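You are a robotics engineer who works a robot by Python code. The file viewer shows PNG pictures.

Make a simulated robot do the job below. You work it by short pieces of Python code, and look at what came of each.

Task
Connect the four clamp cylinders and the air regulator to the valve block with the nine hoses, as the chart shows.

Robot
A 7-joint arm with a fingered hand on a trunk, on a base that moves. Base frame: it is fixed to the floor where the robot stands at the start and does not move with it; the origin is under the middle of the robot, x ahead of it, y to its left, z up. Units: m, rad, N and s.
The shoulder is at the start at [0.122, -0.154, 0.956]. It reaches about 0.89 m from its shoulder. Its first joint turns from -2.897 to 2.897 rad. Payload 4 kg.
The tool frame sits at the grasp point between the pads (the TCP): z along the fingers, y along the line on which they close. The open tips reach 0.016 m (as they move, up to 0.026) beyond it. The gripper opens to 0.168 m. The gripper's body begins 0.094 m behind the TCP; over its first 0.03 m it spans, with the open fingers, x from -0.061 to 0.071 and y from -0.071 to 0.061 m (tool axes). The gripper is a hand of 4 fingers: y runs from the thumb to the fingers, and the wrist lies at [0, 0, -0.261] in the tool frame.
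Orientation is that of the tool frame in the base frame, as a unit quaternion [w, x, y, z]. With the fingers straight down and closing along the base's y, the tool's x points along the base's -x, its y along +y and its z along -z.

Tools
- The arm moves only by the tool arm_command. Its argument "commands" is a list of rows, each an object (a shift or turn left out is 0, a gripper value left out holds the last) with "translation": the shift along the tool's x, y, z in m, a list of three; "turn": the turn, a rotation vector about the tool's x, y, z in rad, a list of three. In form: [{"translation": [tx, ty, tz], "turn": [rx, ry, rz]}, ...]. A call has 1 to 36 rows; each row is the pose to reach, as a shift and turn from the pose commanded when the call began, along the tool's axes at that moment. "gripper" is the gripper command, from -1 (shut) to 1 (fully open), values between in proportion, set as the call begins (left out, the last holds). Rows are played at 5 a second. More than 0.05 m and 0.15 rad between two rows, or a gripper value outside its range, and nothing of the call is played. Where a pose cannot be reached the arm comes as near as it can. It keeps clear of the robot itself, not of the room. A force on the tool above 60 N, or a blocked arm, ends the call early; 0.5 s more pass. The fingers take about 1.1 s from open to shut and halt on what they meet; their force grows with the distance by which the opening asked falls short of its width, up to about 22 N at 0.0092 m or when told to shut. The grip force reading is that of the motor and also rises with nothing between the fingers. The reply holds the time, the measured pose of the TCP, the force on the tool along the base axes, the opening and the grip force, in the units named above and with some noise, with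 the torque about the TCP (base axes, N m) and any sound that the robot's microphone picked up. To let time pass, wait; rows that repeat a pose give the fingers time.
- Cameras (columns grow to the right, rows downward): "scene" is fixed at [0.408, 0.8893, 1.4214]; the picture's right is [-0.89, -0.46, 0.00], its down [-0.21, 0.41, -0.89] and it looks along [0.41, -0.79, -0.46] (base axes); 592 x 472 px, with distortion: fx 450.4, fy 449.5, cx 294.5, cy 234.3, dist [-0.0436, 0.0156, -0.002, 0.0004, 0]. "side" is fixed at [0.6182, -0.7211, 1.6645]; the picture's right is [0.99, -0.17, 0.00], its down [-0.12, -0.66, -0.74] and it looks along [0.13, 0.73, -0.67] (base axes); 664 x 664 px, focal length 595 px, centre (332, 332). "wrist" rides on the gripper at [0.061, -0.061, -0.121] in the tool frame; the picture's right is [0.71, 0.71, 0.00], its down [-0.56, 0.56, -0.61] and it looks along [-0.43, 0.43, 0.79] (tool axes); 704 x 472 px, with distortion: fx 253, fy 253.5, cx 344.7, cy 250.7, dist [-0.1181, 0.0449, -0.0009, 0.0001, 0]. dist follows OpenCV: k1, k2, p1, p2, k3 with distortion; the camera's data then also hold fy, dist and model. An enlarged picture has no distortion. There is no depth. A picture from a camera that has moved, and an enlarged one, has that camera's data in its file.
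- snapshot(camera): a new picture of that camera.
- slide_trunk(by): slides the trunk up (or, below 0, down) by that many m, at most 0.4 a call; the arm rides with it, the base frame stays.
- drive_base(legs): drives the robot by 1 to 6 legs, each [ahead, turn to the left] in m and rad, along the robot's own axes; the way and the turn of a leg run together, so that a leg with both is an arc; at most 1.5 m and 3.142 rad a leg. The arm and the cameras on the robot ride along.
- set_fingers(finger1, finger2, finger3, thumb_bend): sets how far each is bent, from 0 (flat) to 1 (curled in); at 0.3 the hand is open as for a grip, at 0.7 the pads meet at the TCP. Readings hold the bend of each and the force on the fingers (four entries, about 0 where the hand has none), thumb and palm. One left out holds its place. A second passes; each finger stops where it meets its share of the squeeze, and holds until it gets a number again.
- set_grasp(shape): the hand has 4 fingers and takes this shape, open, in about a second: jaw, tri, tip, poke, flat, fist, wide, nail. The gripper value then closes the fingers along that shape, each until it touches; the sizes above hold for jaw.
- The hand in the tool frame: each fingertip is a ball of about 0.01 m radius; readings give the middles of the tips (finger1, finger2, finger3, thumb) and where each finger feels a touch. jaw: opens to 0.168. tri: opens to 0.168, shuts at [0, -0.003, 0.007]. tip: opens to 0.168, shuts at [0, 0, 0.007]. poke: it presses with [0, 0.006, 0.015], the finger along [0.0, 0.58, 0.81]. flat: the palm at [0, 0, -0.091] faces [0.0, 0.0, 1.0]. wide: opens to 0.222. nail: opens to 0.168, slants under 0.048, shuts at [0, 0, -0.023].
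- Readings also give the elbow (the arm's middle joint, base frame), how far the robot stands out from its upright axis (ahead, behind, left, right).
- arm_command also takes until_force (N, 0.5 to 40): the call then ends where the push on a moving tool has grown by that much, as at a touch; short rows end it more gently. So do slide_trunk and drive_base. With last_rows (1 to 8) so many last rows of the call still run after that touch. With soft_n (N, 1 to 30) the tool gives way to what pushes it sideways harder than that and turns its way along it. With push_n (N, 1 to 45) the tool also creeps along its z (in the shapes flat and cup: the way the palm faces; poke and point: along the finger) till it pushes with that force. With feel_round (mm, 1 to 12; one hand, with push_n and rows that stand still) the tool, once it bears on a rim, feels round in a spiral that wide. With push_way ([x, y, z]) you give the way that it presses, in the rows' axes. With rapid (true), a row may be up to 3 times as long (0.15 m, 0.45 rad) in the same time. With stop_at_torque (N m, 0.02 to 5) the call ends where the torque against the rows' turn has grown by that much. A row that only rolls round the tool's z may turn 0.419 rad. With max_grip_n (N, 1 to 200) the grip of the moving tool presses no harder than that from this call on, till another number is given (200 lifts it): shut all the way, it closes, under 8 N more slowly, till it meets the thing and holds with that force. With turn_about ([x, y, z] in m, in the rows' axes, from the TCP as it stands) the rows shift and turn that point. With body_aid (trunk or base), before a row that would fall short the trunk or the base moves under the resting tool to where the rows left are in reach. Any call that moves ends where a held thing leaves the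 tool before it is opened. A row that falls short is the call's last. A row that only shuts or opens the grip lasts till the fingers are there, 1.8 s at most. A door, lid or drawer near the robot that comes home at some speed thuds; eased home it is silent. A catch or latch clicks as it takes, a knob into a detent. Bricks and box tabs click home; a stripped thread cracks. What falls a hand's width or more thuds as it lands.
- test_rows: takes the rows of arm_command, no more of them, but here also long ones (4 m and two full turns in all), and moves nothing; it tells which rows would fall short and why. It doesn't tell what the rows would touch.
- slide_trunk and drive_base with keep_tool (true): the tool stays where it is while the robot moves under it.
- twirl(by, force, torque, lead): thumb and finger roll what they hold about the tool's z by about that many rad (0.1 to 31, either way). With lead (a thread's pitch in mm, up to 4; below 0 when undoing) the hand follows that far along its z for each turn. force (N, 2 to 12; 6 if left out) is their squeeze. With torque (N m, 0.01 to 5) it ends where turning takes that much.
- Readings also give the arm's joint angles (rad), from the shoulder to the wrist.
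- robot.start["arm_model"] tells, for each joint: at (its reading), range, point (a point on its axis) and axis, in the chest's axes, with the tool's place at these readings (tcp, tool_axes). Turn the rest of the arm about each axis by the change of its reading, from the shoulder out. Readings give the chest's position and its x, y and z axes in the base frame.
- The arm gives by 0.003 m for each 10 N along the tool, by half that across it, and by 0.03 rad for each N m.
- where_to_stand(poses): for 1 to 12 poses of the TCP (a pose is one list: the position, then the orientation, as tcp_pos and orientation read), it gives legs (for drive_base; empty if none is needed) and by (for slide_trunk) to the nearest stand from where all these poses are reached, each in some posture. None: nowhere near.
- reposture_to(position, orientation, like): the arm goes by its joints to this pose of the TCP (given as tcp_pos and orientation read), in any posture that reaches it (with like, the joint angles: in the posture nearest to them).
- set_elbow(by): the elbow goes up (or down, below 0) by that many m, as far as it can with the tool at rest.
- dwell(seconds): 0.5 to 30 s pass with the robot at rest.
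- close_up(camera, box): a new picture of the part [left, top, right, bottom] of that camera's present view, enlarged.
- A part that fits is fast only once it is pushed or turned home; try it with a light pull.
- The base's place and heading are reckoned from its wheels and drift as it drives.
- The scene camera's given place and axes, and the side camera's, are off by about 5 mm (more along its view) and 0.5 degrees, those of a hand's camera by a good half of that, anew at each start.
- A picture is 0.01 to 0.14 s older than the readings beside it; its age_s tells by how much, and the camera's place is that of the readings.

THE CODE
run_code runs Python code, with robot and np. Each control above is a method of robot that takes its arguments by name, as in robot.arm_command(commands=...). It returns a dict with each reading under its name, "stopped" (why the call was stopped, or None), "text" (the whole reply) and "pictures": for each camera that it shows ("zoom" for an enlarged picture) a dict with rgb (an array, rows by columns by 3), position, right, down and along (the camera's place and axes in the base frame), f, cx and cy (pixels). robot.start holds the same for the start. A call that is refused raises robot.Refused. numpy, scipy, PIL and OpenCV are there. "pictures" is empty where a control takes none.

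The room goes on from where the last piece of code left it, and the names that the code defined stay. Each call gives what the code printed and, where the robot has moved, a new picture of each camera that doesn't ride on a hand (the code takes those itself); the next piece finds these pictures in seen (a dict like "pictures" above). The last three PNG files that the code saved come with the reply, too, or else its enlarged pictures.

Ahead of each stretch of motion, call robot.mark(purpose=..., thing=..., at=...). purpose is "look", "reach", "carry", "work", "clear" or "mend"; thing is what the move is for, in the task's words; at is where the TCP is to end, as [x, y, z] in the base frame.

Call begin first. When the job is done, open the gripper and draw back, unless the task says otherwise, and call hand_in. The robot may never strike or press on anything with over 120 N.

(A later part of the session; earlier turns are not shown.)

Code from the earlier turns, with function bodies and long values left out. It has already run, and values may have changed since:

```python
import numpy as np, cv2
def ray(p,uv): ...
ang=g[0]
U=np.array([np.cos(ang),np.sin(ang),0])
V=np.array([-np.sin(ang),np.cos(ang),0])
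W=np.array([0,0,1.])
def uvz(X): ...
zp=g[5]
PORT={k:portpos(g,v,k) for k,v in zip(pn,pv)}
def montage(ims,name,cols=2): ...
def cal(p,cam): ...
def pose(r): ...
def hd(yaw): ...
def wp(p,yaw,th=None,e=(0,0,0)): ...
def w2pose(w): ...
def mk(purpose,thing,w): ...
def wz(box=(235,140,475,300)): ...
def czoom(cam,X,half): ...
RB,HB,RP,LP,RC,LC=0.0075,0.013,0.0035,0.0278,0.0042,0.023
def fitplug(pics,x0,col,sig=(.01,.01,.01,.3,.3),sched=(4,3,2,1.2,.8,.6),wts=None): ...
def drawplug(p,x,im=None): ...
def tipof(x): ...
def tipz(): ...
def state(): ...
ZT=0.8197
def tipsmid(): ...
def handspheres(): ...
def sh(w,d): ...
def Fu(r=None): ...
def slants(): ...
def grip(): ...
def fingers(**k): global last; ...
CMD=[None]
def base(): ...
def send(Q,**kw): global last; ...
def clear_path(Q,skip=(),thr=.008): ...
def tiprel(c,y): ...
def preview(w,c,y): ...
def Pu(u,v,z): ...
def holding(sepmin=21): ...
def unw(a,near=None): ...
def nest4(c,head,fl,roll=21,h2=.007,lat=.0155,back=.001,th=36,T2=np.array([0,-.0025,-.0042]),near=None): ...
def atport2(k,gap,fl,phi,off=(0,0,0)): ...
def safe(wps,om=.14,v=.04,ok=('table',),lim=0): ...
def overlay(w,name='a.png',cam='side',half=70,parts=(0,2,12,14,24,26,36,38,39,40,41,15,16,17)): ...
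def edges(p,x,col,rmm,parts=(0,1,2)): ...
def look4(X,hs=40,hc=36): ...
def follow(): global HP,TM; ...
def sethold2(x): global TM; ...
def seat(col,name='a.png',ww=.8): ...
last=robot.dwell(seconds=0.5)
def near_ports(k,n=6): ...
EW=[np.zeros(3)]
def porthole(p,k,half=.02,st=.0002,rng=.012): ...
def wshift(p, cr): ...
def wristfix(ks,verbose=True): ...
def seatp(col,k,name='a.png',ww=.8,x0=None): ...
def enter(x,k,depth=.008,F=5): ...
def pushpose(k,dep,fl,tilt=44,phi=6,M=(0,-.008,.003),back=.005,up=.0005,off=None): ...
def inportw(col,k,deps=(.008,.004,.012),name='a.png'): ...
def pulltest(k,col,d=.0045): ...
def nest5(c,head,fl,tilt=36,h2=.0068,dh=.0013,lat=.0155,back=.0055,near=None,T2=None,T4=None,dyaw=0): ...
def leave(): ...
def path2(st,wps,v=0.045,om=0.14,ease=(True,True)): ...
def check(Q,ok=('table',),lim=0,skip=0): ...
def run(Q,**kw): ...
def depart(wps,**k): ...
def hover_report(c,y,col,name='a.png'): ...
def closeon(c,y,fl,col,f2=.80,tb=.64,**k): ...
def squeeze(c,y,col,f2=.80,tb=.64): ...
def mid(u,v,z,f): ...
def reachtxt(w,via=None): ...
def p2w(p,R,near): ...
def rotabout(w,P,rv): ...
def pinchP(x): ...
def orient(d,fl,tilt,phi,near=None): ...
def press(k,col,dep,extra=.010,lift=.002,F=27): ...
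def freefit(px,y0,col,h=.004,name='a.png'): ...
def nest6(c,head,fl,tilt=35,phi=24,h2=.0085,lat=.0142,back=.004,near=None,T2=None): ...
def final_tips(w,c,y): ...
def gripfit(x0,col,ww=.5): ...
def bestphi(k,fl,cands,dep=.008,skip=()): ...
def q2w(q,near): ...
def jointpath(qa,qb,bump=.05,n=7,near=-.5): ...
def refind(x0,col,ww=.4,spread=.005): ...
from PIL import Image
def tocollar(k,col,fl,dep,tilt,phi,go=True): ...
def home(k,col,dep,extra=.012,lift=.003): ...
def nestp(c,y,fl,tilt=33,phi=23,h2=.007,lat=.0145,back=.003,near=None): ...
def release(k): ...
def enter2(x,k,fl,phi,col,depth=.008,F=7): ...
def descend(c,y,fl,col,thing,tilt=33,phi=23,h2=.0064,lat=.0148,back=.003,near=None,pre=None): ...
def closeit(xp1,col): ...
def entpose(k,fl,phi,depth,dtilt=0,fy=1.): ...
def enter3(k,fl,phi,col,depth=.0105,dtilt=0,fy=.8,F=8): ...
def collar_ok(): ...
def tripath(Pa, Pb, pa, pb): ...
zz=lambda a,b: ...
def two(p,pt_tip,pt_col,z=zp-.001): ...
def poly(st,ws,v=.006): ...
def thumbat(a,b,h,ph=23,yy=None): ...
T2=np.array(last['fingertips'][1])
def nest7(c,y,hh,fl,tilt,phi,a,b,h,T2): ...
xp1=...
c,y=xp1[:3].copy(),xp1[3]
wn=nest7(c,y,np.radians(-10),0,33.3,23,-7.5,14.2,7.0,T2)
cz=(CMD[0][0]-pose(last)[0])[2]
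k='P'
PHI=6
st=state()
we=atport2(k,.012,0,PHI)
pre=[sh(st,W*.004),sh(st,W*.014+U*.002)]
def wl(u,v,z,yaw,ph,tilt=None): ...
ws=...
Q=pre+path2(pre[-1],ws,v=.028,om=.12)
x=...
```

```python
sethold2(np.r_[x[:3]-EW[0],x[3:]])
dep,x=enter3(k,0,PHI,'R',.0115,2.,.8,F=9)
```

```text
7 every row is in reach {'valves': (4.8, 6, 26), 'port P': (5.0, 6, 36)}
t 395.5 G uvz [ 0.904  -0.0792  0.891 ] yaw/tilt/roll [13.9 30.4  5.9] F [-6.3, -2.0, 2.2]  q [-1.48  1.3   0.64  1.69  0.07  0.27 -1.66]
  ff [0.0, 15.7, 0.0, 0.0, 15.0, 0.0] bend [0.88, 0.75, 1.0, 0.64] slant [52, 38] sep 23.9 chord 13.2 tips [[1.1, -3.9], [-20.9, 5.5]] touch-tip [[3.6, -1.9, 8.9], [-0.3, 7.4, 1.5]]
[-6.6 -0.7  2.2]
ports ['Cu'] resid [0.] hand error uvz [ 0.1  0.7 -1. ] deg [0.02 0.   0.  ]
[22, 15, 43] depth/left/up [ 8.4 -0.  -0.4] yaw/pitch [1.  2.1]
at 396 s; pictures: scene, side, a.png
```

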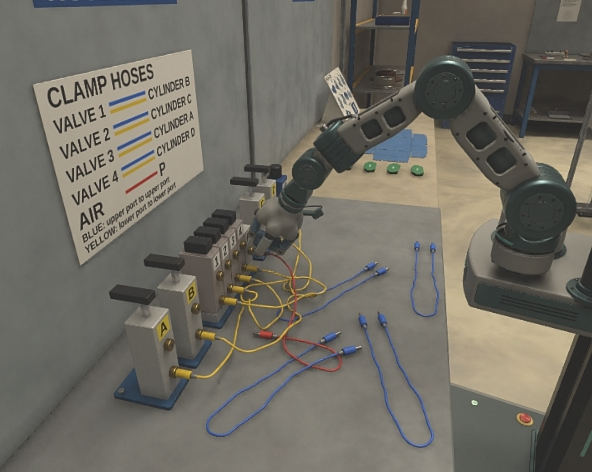

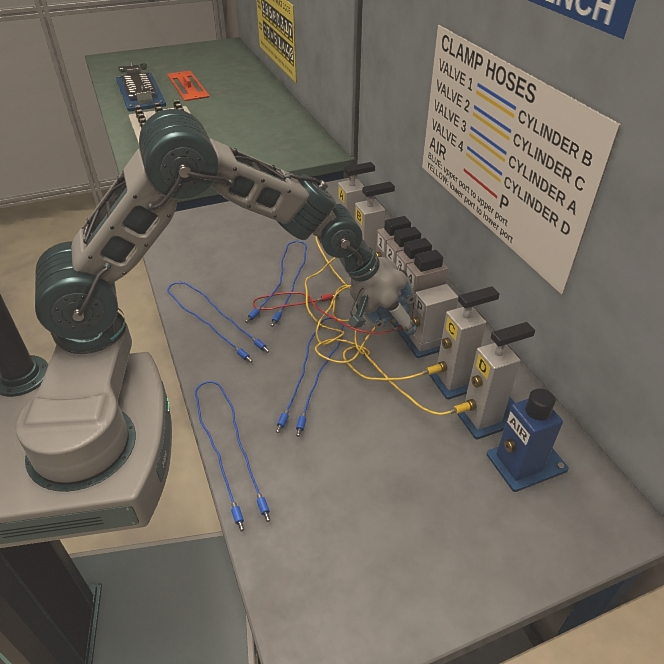

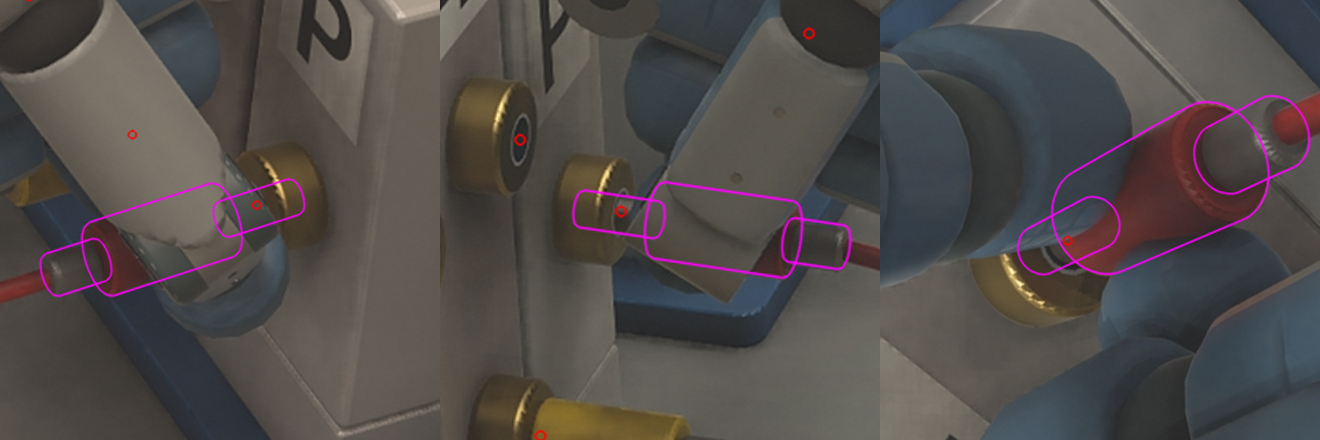

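```python
wq=tocollar(k,'R',0,dep,36,14,False);print(clear_path([sh(wq,U*.009)],thr=.012))
dep2=tocollar(k,'R',0,dep,36,14)
if dep2 is not None and collar_ok() and abs(dep2-dep)<.003: home(k,'R',dep,lift=.002)
```

```text
end clearance {}
{}
end clearance {}
  ff [0.0, 3.5, 0.0, 0.0, 0.0, 0.0] bend [0.88, 0.75, 1.0, 0.6] slant [47, 35] sep 30.5 chord None tips [[1.4, 0.1], [-28.6, 5.7]] touch-tip [[0.8, -7.3, 2.8], None]
ports ['Cu'] resid [0.] hand error uvz [-0.4 -0.4 -0.4] deg [ 0.02 -0.   -0.01]
[25, 12, 81] depth/left/up [ 9.5  1.6 -1.1] yaw/pitch [3.3 2.1]
5 every row is in reach {}
t 398.8 G uvz [ 0.8856 -0.0791  0.8882] yaw/tilt/roll [14.  36.5 13.9] F [-1.4, 0.5, 1.2]  q [-1.62  1.32  0.65  1.79  0.26  0.07 -1.56]
[-1.3  0.8  1.2]
  ff [0.1, 16.1, 0.0, 0.1, 14.5, 0.0] bend [0.88, 0.77, 1.0, 0.68] slant [54, 35] sep 21.1 chord 10.5 tips [[-2.0, -5.2], [-17.9, 8.6]] touch-tip [[2.1, -3.2, 10.9], [-1.3, 4.7, 2.4]]
[-2.6 -0.   1.5]
ports ['Cu'] resid [0.] hand error uvz [-0.3 -0.4 -0.7] deg [ 0.02  0.   -0.01]
[22, 18, 20] depth/left/up [ 7.9  0.6 -1.2] yaw/pitch [2.9 1.2]
[[-24.4, 7.3, 8.5], [-17.6, -11.3, 1.3]] [{'ax': (-20.0), 'rad': (2.7), 'ang': -5}, {'ax': (-15.0), 'rad': (6.5), 'ang': -4}]
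t 402.4 G uvz [ 0.9041 -0.0855  0.8928] yaw/tilt/roll [12.9 36.8 14.1] F [0.5, -0.1, 1.3]  q [-1.58  1.29  0.66  1.74  0.27  0.1  -1.56]
  >> ['stopped in row 7: the held thing left the tool; the commanded pose is now the measured one']
  ff [0.0, 0.0, 0.0, 0.0, 0.0, 0.0] bend [0.88, 0.78, 1.0, 0.67] slant [57, 37] sep 18.4 chord None tips [[-5.0, -7.4], [-16.4, 7.0]] touch-tip [None, None]
[ 0.5 -0.2  1.3]
ports ['Cu'] resid [0.] hand error uvz [-0.   0.2 -0.6] deg [0.01 0.   0.  ]
[21, 9, 44] depth/left/up [ 9.4  1.4 -3.1] yaw/pitch [-0.7  1.2]
[[-6.7, -1.7, 16.6], [0.3, -16.2, 7.7]]
NO SNAP
at 403 s; pictures: scene, side, a.png
```

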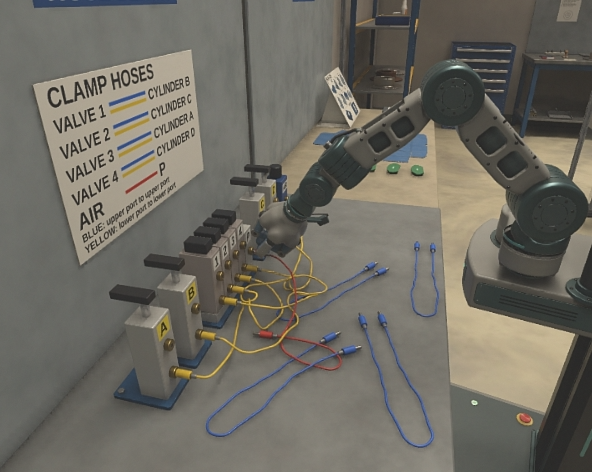

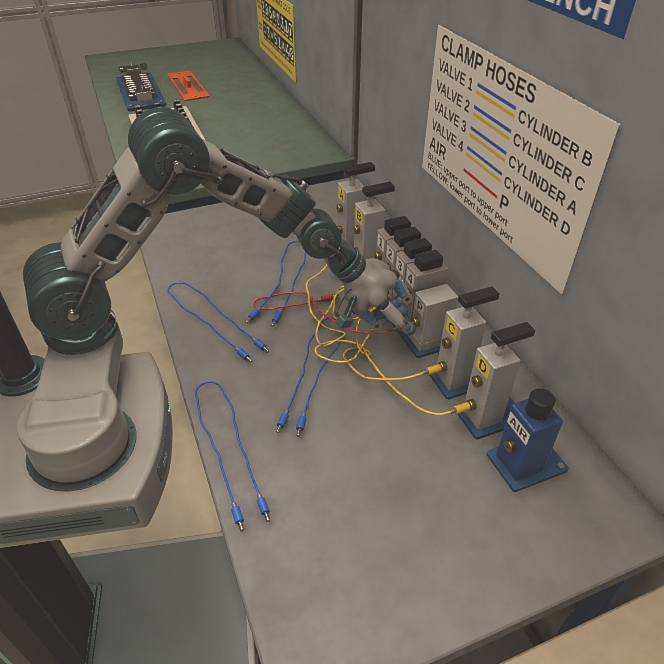

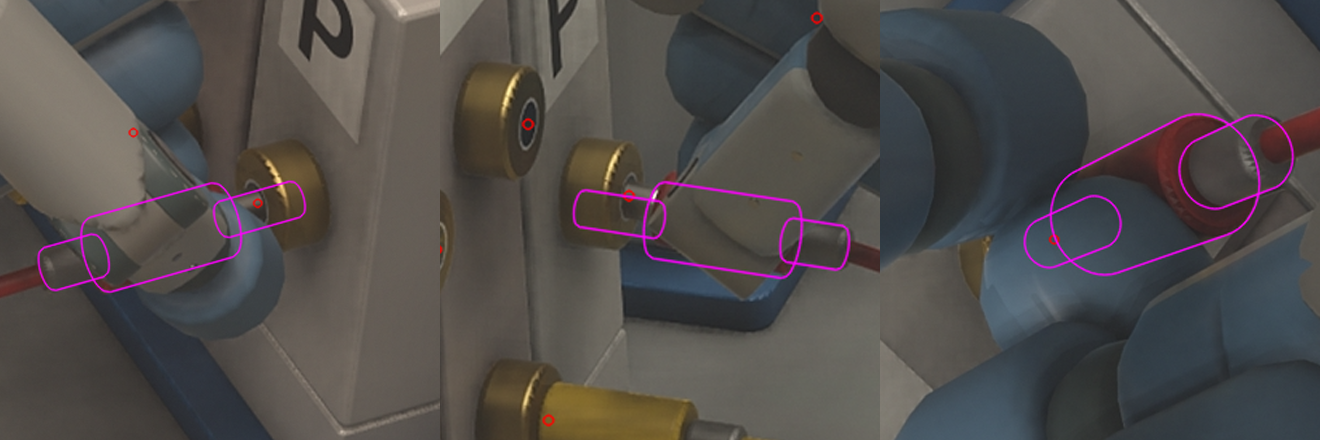

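```python
dep=.009
wq=pushpose(k,dep,0,36,15,M=(0,-.0135,.003),back=.019,up=-.0003,off=np.zeros(3))
st=state();mk('mend','red hose plug at port P: take it by the collar',wq)
Q=path2(st,[sh(st,W*.006-U*.004),sh(wq,W*.013)],v=.012,om=.08)
if check(Q):
    run(Q);fingers(finger2=.745,thumb_bend=.60)
    Q=[sh(wq,W*.007),sh(wq,W*.002),wq,wq];run(Q,until_force=5);print(Fu());grip()
    ps,x=inportw('R',k,(dep,));print(tiprel(PORT[k]+U*(dep-LP),ang),uvz(pose(last)[0]-w2pose(wq)[0])*1e3)
```

```text
5 every row is in reach {}
t 404.1 G uvz [ 0.8834 -0.0734  0.9005] yaw/tilt/roll [14.3 36.3 14.7] F [0.2, 0.4, -0.6]  q [-1.62  1.3   0.62  1.8   0.28  0.1  -1.56]
  ff [0.1, 0.0, 0.0, 0.1, 0.0, 0.0] bend [0.88, 0.74, 1.0, 0.6] slant [46, 32] sep 32.5 chord None tips [[1.3, 1.3], [-30.5, 7.8]] touch-tip [None, None]
t 407.1 G uvz [ 0.8856 -0.0763  0.8861] yaw/tilt/roll [14.8 36.5 15.4] F [-1.4, 1.0, 0.8]  q [-1.61  1.29  0.66  1.79  0.3   0.06 -1.55]
[-1.2  1.3  0.8]
  ff [0.1, 1.0, 0.0, 0.1, 0.0, 0.0] bend [0.88, 0.73, 1.0, 0.6] slant [45, 32] sep 35.1 chord None tips [[4.0, 1.6], [-30.5, 7.8]] touch-tip [[-3.6, -6.7, 4.2], None]
ports ['Cu'] resid [0.] hand error uvz [ 0.1  0.5 -0.9] deg [0.02 0.01 0.01]
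[50, 30, 69] depth/left/up [7.8 0.2 0.3] yaw/pitch [-1.9  5.8]
[[-18.5, 15.7, -2.1], [-18.8, -19.3, 0.4]] [-0.4773 -1.6221  0.9309]
at 407 s; pictures: scene, side, a.png
```

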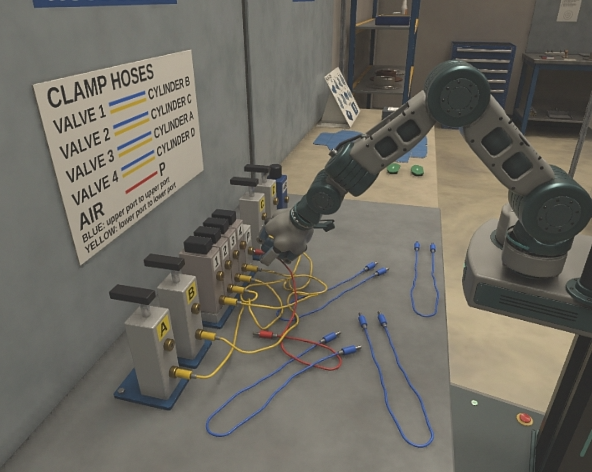

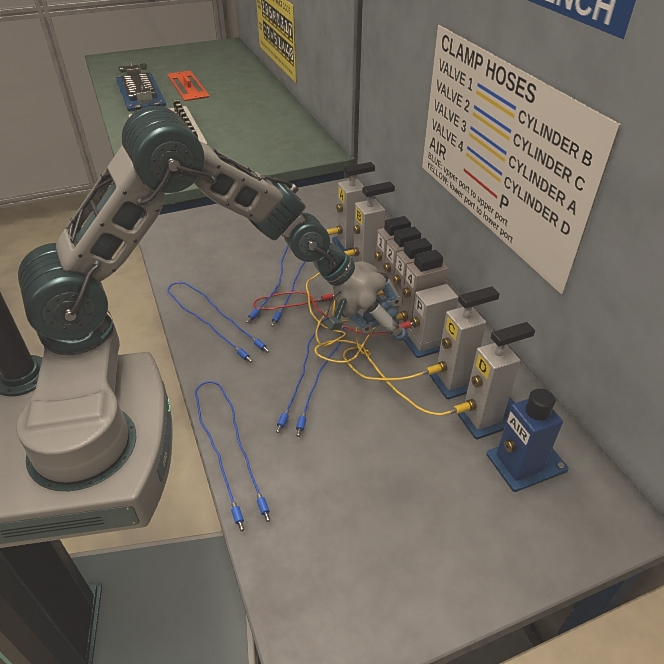

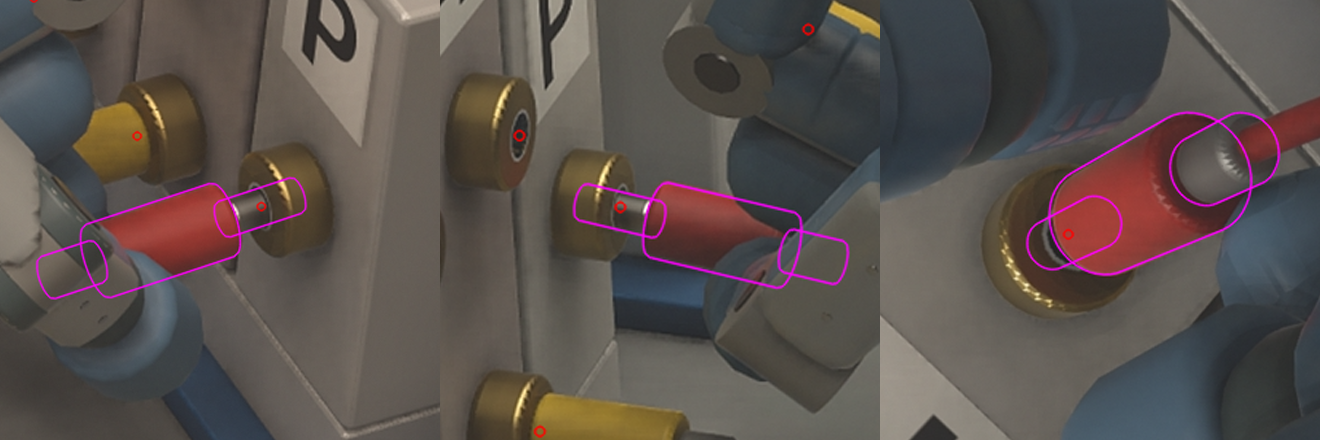

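```python
def collar_ok(): return holding(18) and tipsmid()[2]<.0245 and slants()[0]<=51
fingers(finger2=.80,thumb_bend=.67);print(Fu())
ps,x=inportw('R',k,(.008,));print(tiprel(x[:3]-EW[0],ang))
if collar_ok(): home(k,'R',.008,lift=.003)
```

```text
ff [0.0, 13.1, 0.0, 0.0, 14.7, 0.0] bend [0.88, 0.74, 1.0, 0.67] slant [47, 34] sep 22.4 chord 11.1 tips [[2.6, 0.4], [-18.2, 8.6]] touch-tip [[-1.6, -5.6, 4.9], [-4.0, 5.2, 0.1]]
[-2.7 -0.9  0.9]
ports ['Cu'] resid [0.] hand error uvz [-0.4 -0.3 -1.2] deg [ 0.03  0.01 -0.01]
[24, 17, 21] depth/left/up [ 7.6  1.7 -1.3] yaw/pitch [2.7 1. ]
[[-20.9, 11.2, -0.5], [-17.7, -10.9, -1.8]]
t 410.9 G uvz [ 0.8906 -0.0785  0.8892] yaw/tilt/roll [13.8 35.7 15.5] F [-21.6, -3.2, 2.4]  q [-1.58  1.25  0.67  1.76  0.31  0.11 -1.55]
  >> ['heard: snap']
  ff [0.1, 14.0, 0.1, 0.0, 15.5, 0.0] bend [0.88, 0.74, 1.0, 0.67] slant [47, 33] sep 24.1 chord 13.4 tips [[1.2, 0.3], [-21.0, 9.5]] touch-tip [[-3.6, -3.4, 5.7], [-2.6, 6.3, 1.2]]
[-21.8   1.3   2.4]
ports ['Cu'] resid [0.] hand error uvz [ 0.   0.4 -1.1] deg [0.03 0.01 0.  ]
[23, 11, 28] depth/left/up [14.5  0.5  0.1] yaw/pitch [1.4 0.8]
[[-20.7, 11.8, 1.5], [-17.2, -12.0, -0.1]]
pull [3.8 0.1 1.4] [0.1, 5.5, 0.0, 0.0, 6.0, 0.1] None
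ports ['Cu'] resid [0.] hand error uvz [-0.2  0.1 -1.3] deg [ 0.03  0.01 -0.  ]
[25, 15, 24] depth/left/up [14.4  0.   0.5] yaw/pitch [-0.4  2.7]
DONE P 9
at 413 s; pictures: scene, side, a.png
```

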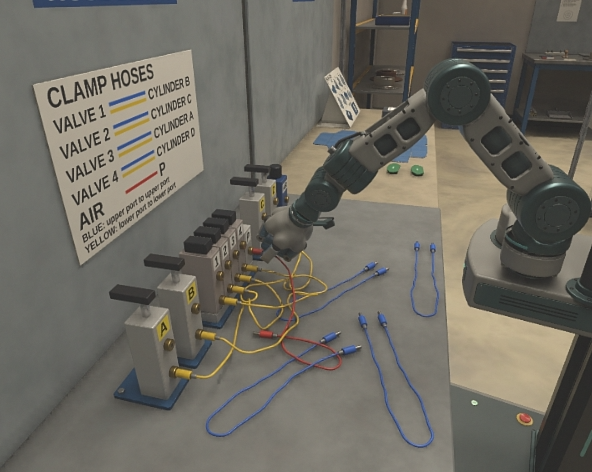

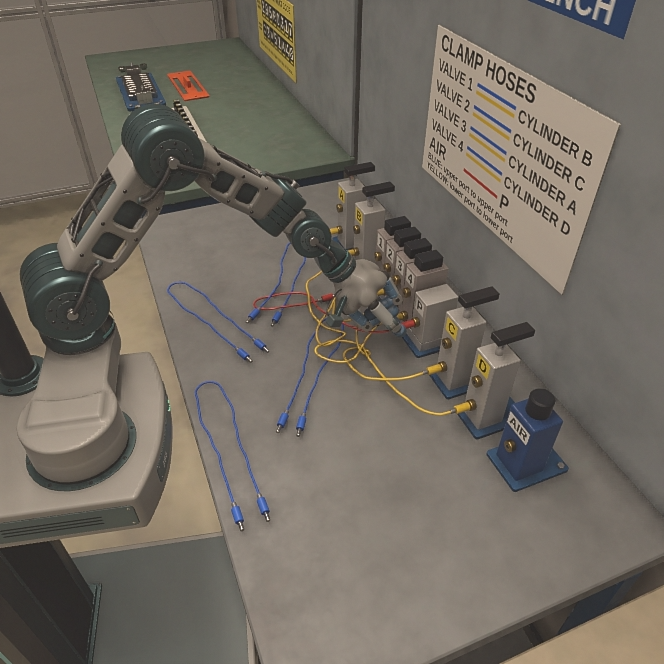

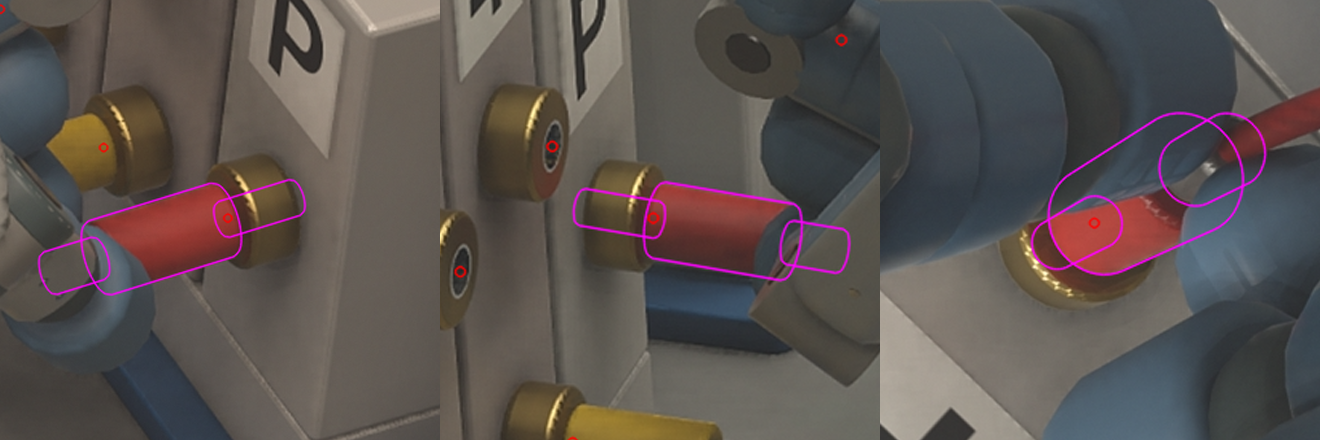

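```python
def big(cam,X,half,nm,size=1200):
    p=czoom(cam,X,half);im=p['rgb'];s_=size/im.shape[1];Image.fromarray(im).resize((size,int(im.shape[0]*s_)),Image.LANCZOS).save('/tmp/'+nm);p['_s']=s_;return p
def bp(p,a,b): return ((a+.5)/p['_s']-.5,(b+.5)/p['_s']-.5)
Xc=Pu(.76,.10,.83)
pA=big('side',Xc,75,'s.png');pB=big('scene',Xc,75,'c.png')
```

```text
at 413 s; pictures: s.png, c.png
```

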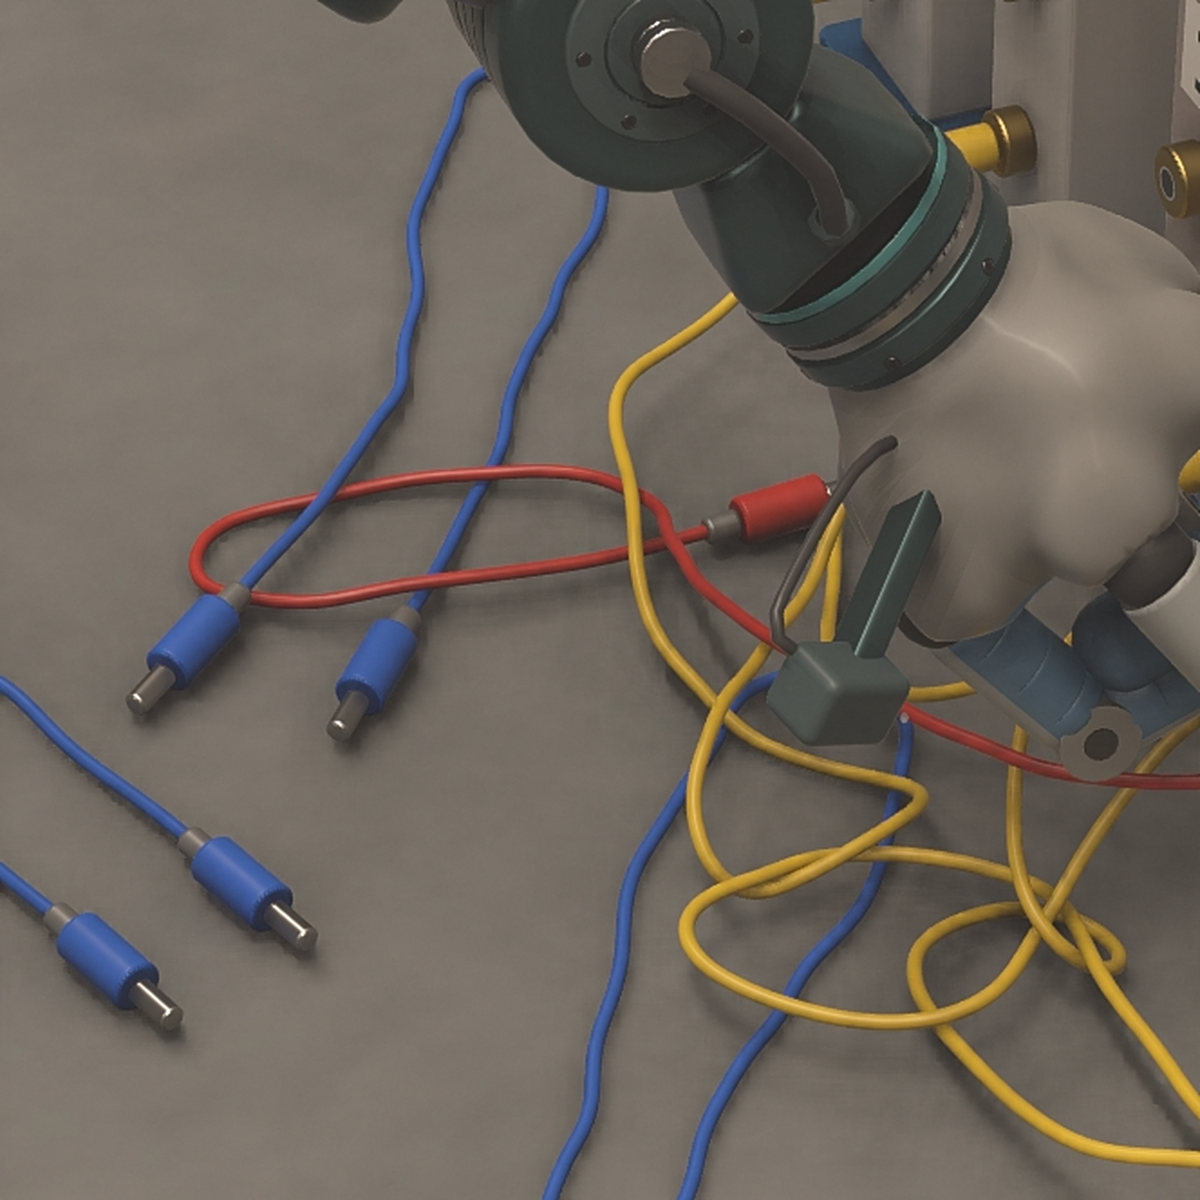

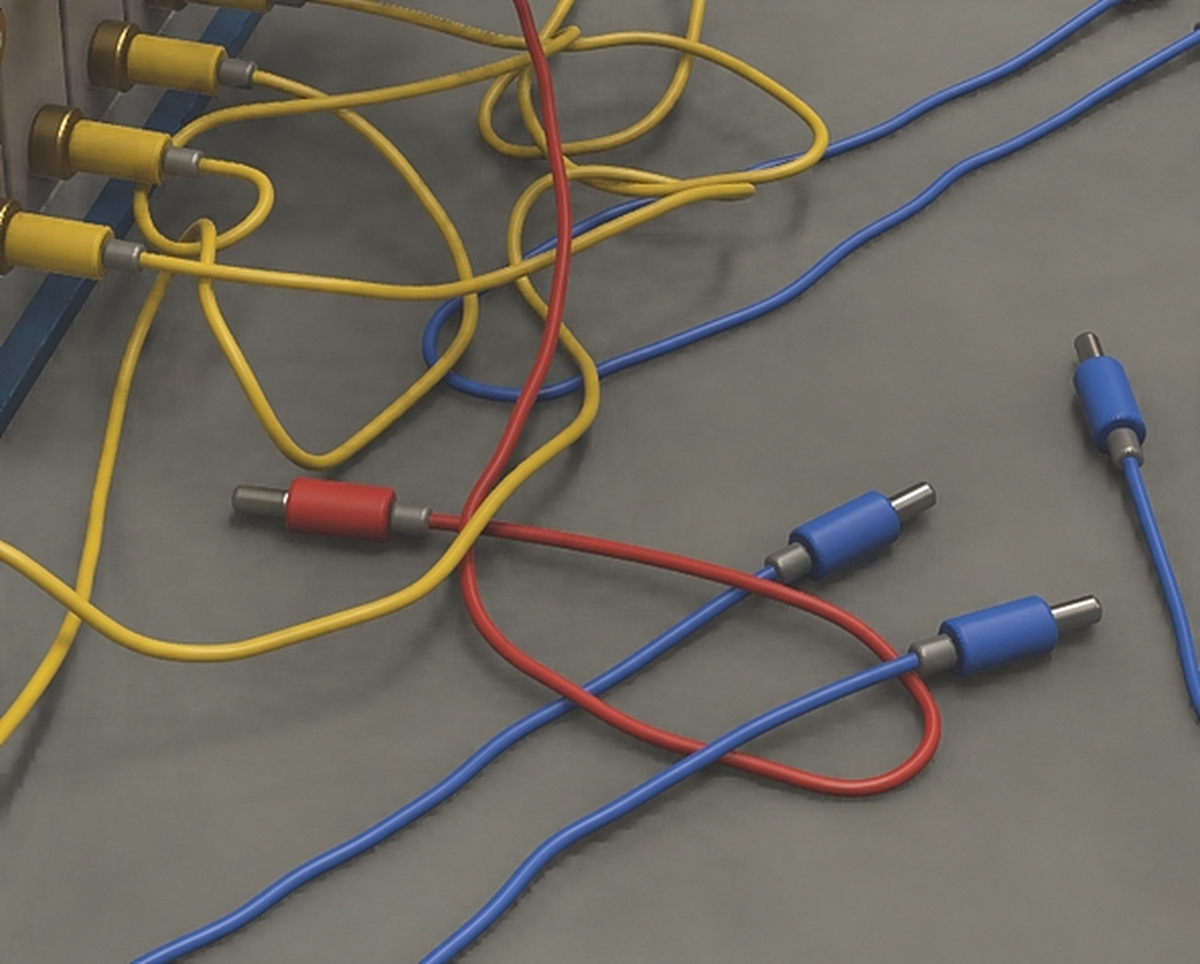

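```python
def tocollar(k,col,fl,dep,tilt=36,phi=15,go=True):
    def pp(dep): return pushpose(k,dep,fl,tilt,phi,M=(0,-.0132,.003),back=.019,up=-.0007,off=-EW[0]*.5)
    wq=pp(dep);print('end clearance',clear_path([sh(wq,U*(.0147-dep+.003)+EW[0]*.5)],thr=.004,skip=('port '+k,)))
    if not go: return wq
    mk('work',f'hose plug at port {k}: take it by the collar',wq)
    fingers(finger2=.745,thumb_bend=.60)
    ps,x=inportw(col,k,(dep,dep-.003));d2=uvz(tipof(x)-PORT[k])[0]
    if abs(d2-dep)>.003: print('DEPTH CHANGED',d2);return None
    dep=(d2+dep)/2;wq=pp(dep)
    st=state();s2=V*(-1)**fl
    Q=path2(st,[sh(st,s2*.003-U*.003),sh(wq,s2*.0015),wq],v=.012,om=.08)
    if not check(Q): return None
    run(Q);print(Fu(),'pose error',(uvz(pose(last)[0]-w2pose(wq)[0])*1e3).round(1),tiprel(PORT[k]+U*(dep-LP),ang))
    fingers(finger2=.80,thumb_bend=.67);print(Fu())
    ps,x=inportw(col,k,(dep,));print(tiprel(PORT[k]+U*(dep-LP),ang))
    return dep
x0=two(pB,bp(pB,232,499),bp(pB,432,520))
ps=[czoom('side',x0[:3],34),czoom('scene',x0[:3],30)];S=handspheres()
for p in ps:p['_sph']=S
xp,n=fitplug(ps,x0,'R',sig=(.004,.004,.001,.2,.05));print(uvz(xp[:3]),np.degrees(xp[3:]),n)
montage([drawplug(p,xp,p['rgb'].copy()) for p in ps],'b.png')
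c,y=xp[:3].copy(),xp[3];c[2]=zp
wn=nestp(c,y,0,tilt=31,near=0);wh=sh(wn,W*.03)
release(k)
st=state();we=wh
Q=depart([mid(.81,.03,.945,.5),sh(wh,W*.04),wh])
if check(Q+[wn],skip=2):
    mk('reach','red hose plug for the air regulator',wh);run(Q)
    fingers(finger2=.82,thumb_bend=.585)
    ps,x=hover_report(c,y,'R');preview(wn,c,y)
```

```text
length 51.9
[0.8218 0.1228 0.8259] [15.559  -0.3037] [29, 108]
  ff [0.0, 1.4, 0.0, 0.1, 0.0, 0.0] bend [0.88, 0.75, 1.0, 0.56] slant [47, 29] sep 40.1 chord None tips [[-0.3, 0.2], [-39.8, 6.8]] touch-tip [[-1.0, -5.6, 5.1], None]
12 every row is in reach {'table': (-5.4, 11, 12)}
t 417.4 G uvz [0.8242 0.1387 0.8518] yaw/tilt/roll [21.3 31.1 23. ] F [-0.2, -0.2, -0.6]  q [-1.74  0.82  0.92  1.46  0.68  0.4  -1.31]
  ff [0.1, 0.0, 0.0, 0.1, 0.0, 0.1] bend [0.88, 0.78, 1.0, 0.58] slant [56, 30] sep 34.2 chord None tips [[-4.8, -7.2], [-35.4, 8.1]] touch-tip [None, None]
plug moved [ 0.0574  0.0435 -0.62  ] 0.1 [55, 22, 65] tips [[-4.3, 15.7, 37.9], [0.5, -18.1, 36.3]]
tips [[-4.0, 15.0, 8.6], [0.7, -18.9, 6.9]] knuckles [[-57.0, 27.0, 12.0], [-16.0, 73.0, 18.0], [10.0, 34.0, 53.0], [-30.0, -29.0, 58.0]] low 1.6 12
at 419 s; pictures: scene, side, b.png, a.png
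```

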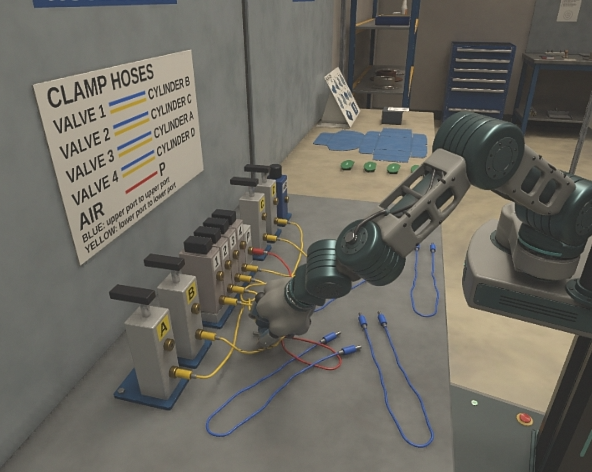

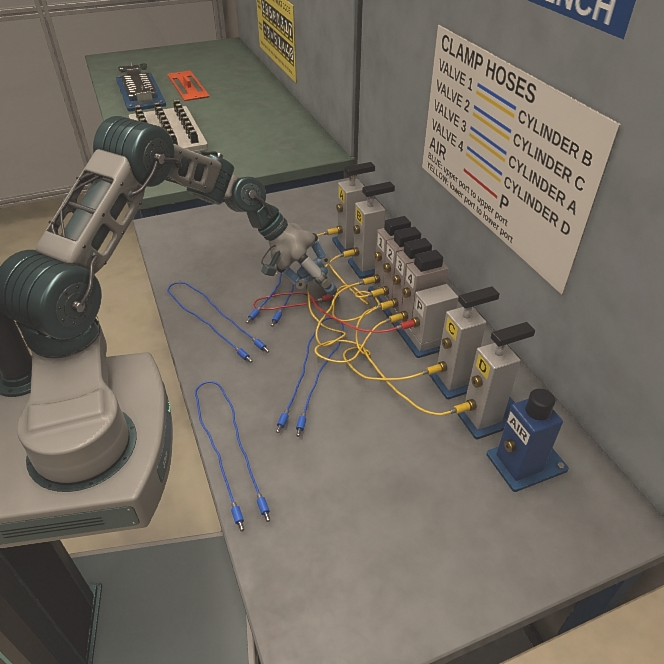

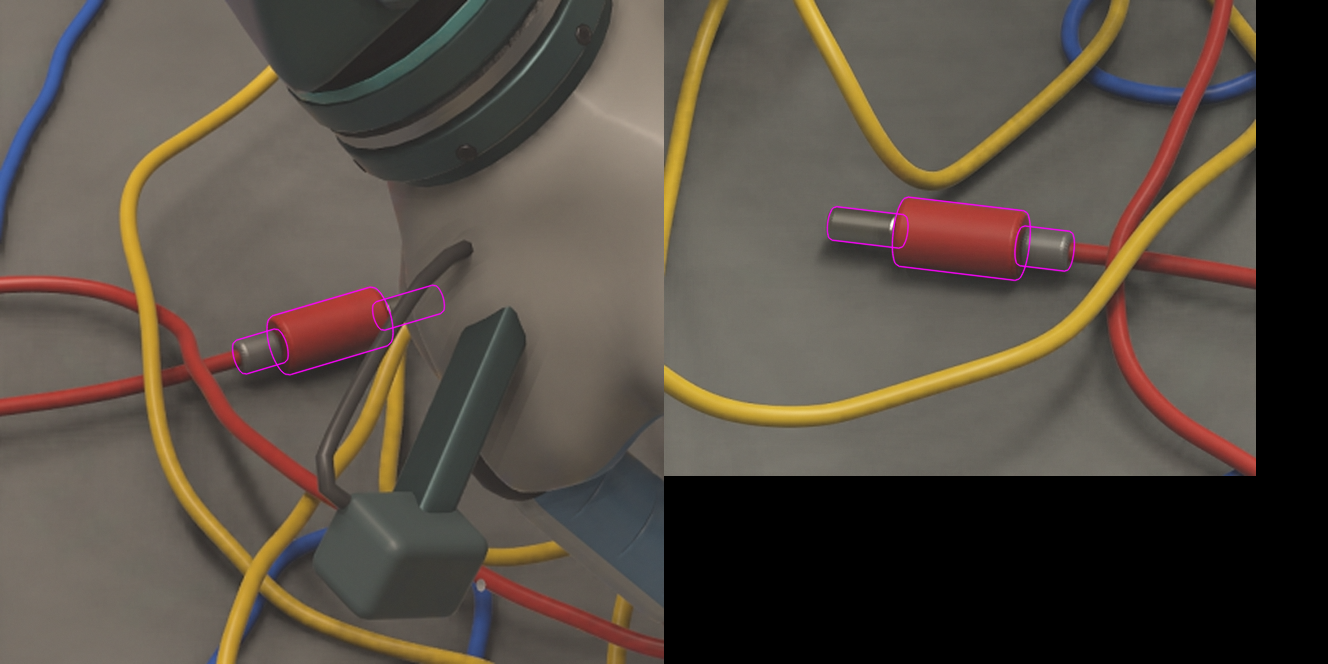

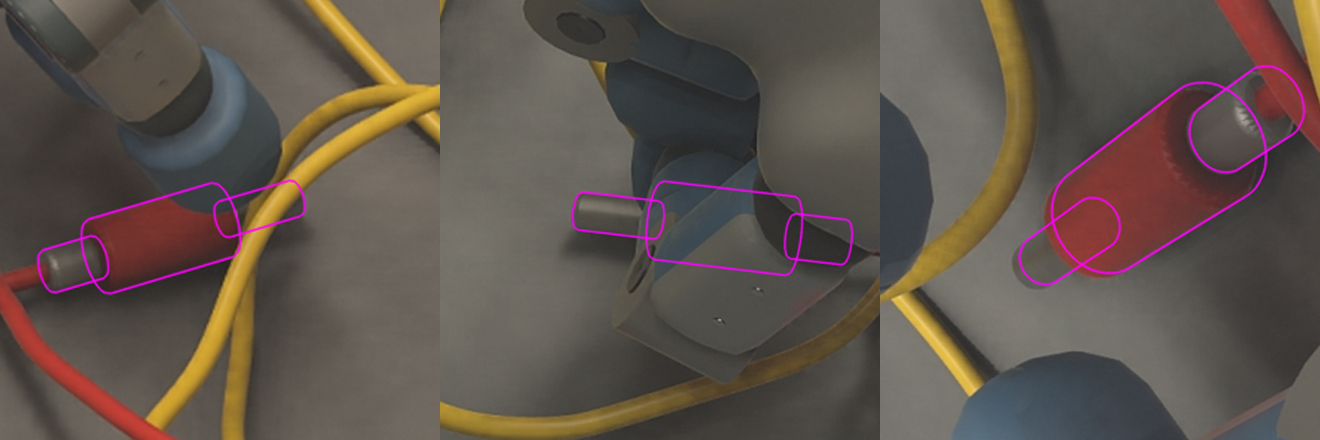

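```python
pa=czoom('side',c,30);pw=cal(robot.snapshot(camera='wrist')['pictures']['wrist'],'wrist')
ps=look4(c,30,30);pw=wz((230,60,520,260))
Fm=np.c_[hd(y),np.cross(W,hd(y)),W]
im=Image.fromarray(pw['rgb']).resize((1408,int(1408*pw['rgb'].shape[0]/pw['rgb'].shape[1])),Image.LANCZOS);pw['_s']=1408/pw['rgb'].shape[1];im.save('/tmp/w.png')
pa=big('side',c,30,'s.png',1000)
```

```text
at 419 s; pictures: w.png, s.png
```

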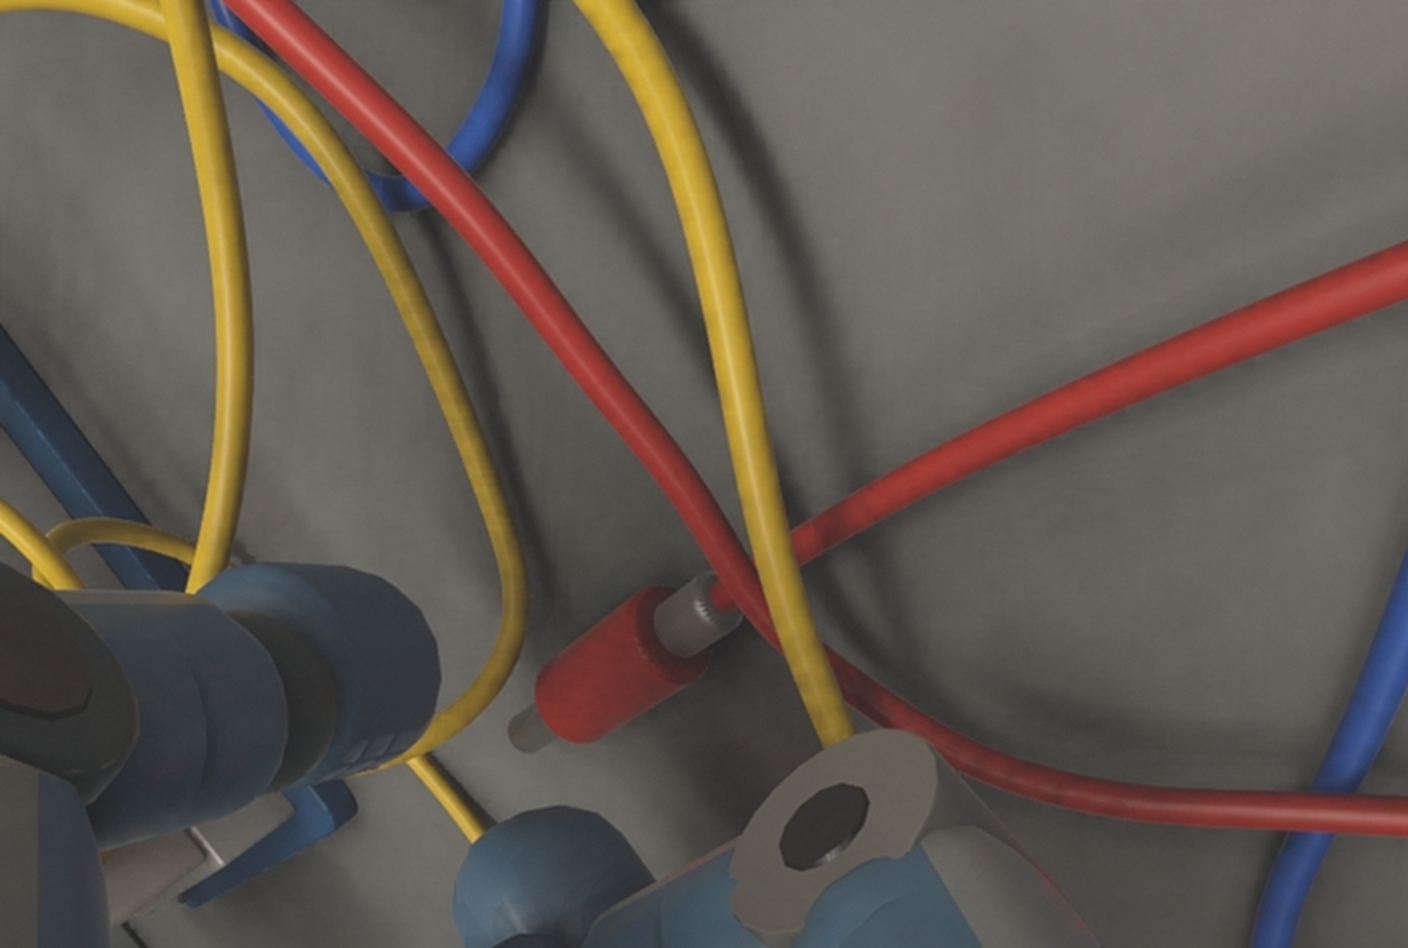

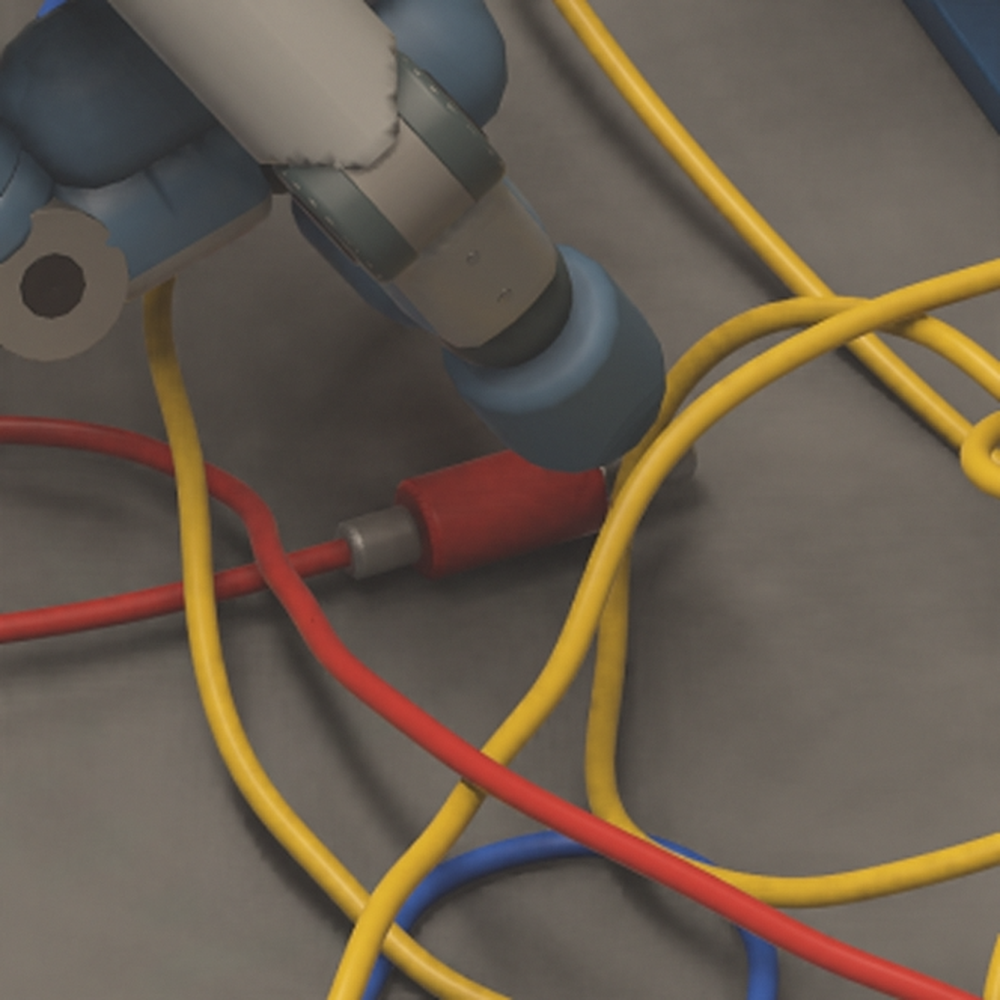

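```python
def tripath(Pa,Pb,pa,pb):
    def dense(P,n=30):
        P=np.array(P,float);return np.concatenate([np.linspace(a,b,n,endpoint=False) for a,b in zip(P,P[1:])]+[P[-1:]])
    Rb=[ray(pb,bp(pb,*b)) for b in dense(Pb)];out=[]
    for a in Pa:
        oa,da=ray(pa,bp(pa,*a));best=None
        for ob,db in Rb:
            t=np.linalg.lstsq(np.c_[da,-db],ob-oa,rcond=None)[0];X1=oa+da*t[0];X2=ob+db*t[1];e=np.linalg.norm(X1-X2)
            if (best is None or e<best[0]) and X1[2]>ZT-.004: best=(e,(X1+X2)/2)
        out.append(best)
    return out
for nm,A_,B_ in (('Y4',[(400,280),(470,450),(515,590),(500,670),(440,730)],[(605,800),(600,720),(615,560),(630,470),(690,370),(760,315),(850,303)]),
                 ('Y1',[(205,100),(232,330),(228,480),(207,580)],[(400,880),(480,775),(560,680),(620,520),(690,420),(850,320)]),
                 ('red',[(500,260),(620,410),(700,510),(750,600)],[(600,830),(480,770),(340,670),(275,570),(250,505),(190,460)])):
    print(nm,[(round(e*1e3,1),((X-c)@Fm*1e3).round(0).tolist()) for e,X in tripath(A_,B_,pw,pa)])
```

```text
Y4 [(np.float64(0.0), [-11.0, -55.0, 3.0]), (np.float64(0.2), [-2.0, -36.0, 1.0]), (np.float64(0.1), [8.0, -18.0, 1.0]), (np.float64(0.0), [14.0, -10.0, 7.0]), (np.float64(0.1), [22.0, -9.0, 17.0])]
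Y1 [(np.float64(0.0), [-28.0, -70.0, 27.0]), (np.float64(0.0), [-13.0, -56.0, 30.0]), (np.float64(0.2), [-2.0, -46.0, 36.0]), (np.float64(0.2), [8.0, -40.0, 40.0])]
red [(np.float64(0.0), [-15.0, -51.0, -10.0]), (np.float64(0.0), [-43.0, -22.0, 21.0]), (np.float64(0.1), [-39.0, -10.0, 15.0]), (np.float64(0.5), [-45.0, 0.0, 23.0])]
at 419 s; pictures: none, as the robot has not moved
```

```python
d=hd(y);l=np.cross(W,d)
xp1=descend(c,y,0,'R','red hose plug for the air regulator',tilt=31,h2=.0072,back=.005,pre=lambda wn:[sh(wn,-d*.012+W*.022),sh(wn,-d*.013+W*.006),sh(wn,-d*.011+W*.0005)])
if xp1 is not None: x=closeit(xp1,'R')
```

```text
8 every row is in reach {'table': (0.2, 6, 12)}
t 421.0 G uvz [0.8228 0.1366 0.8215] yaw/tilt/roll [21.3 31.  22.9] F [0.2, 0.7, -0.5]  q [-1.72  0.8   0.98  1.47  0.66  0.35 -1.27]
[ 0.3  0.6 -0.5] [7.5 5.8] [[-5.9, 14.1, 7.5], [-1.1, -19.8, 5.8]]
  ff [0.0, 0.1, 0.1, 0.0, 0.1, 0.1] bend [0.88, 0.78, 1.0, 0.58] slant [56, 30] sep 34.2 chord None tips [[-4.8, -7.2], [-35.4, 8.1]] touch-tip [None, None]
[0.8223 0.1211 0.8261] [14.8 -1.4] [39, 17, 77]
[[-6.5, 15.7, 8.1], [-1.3, -18.1, 6.4]]
  ff [0.0, 15.6, 0.0, 0.1, 17.5, 0.0] bend [0.88, 0.77, 1.0, 0.64] slant [55, 34] sep 25.8 chord 14.4 tips [[-2.9, -6.2], [-24.8, 7.5]] touch-tip [[2.9, -2.7, 8.7], [0.2, 5.7, -0.6]]
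F [-0.5 -0.5  3. ] plug moved [ 0.7  2.4 -0.4] [ 4.3 -0.1] [28, 22, 23] tips [[-5.6, 14.4, 8.6], [-3.0, -11.1, 4.9]] tipz [7.6 3.9] [{'ax': (-4.3), 'rad': (8.6), 'ang': 8}, {'ax': (-2.5), 'rad': (6.5), 'ang': 31}]
HP [ 0.0001 -0.0124  0.0087] HDIR [-0.853   0.1699  0.4935]
at 422 s; pictures: scene, side, a.png
```

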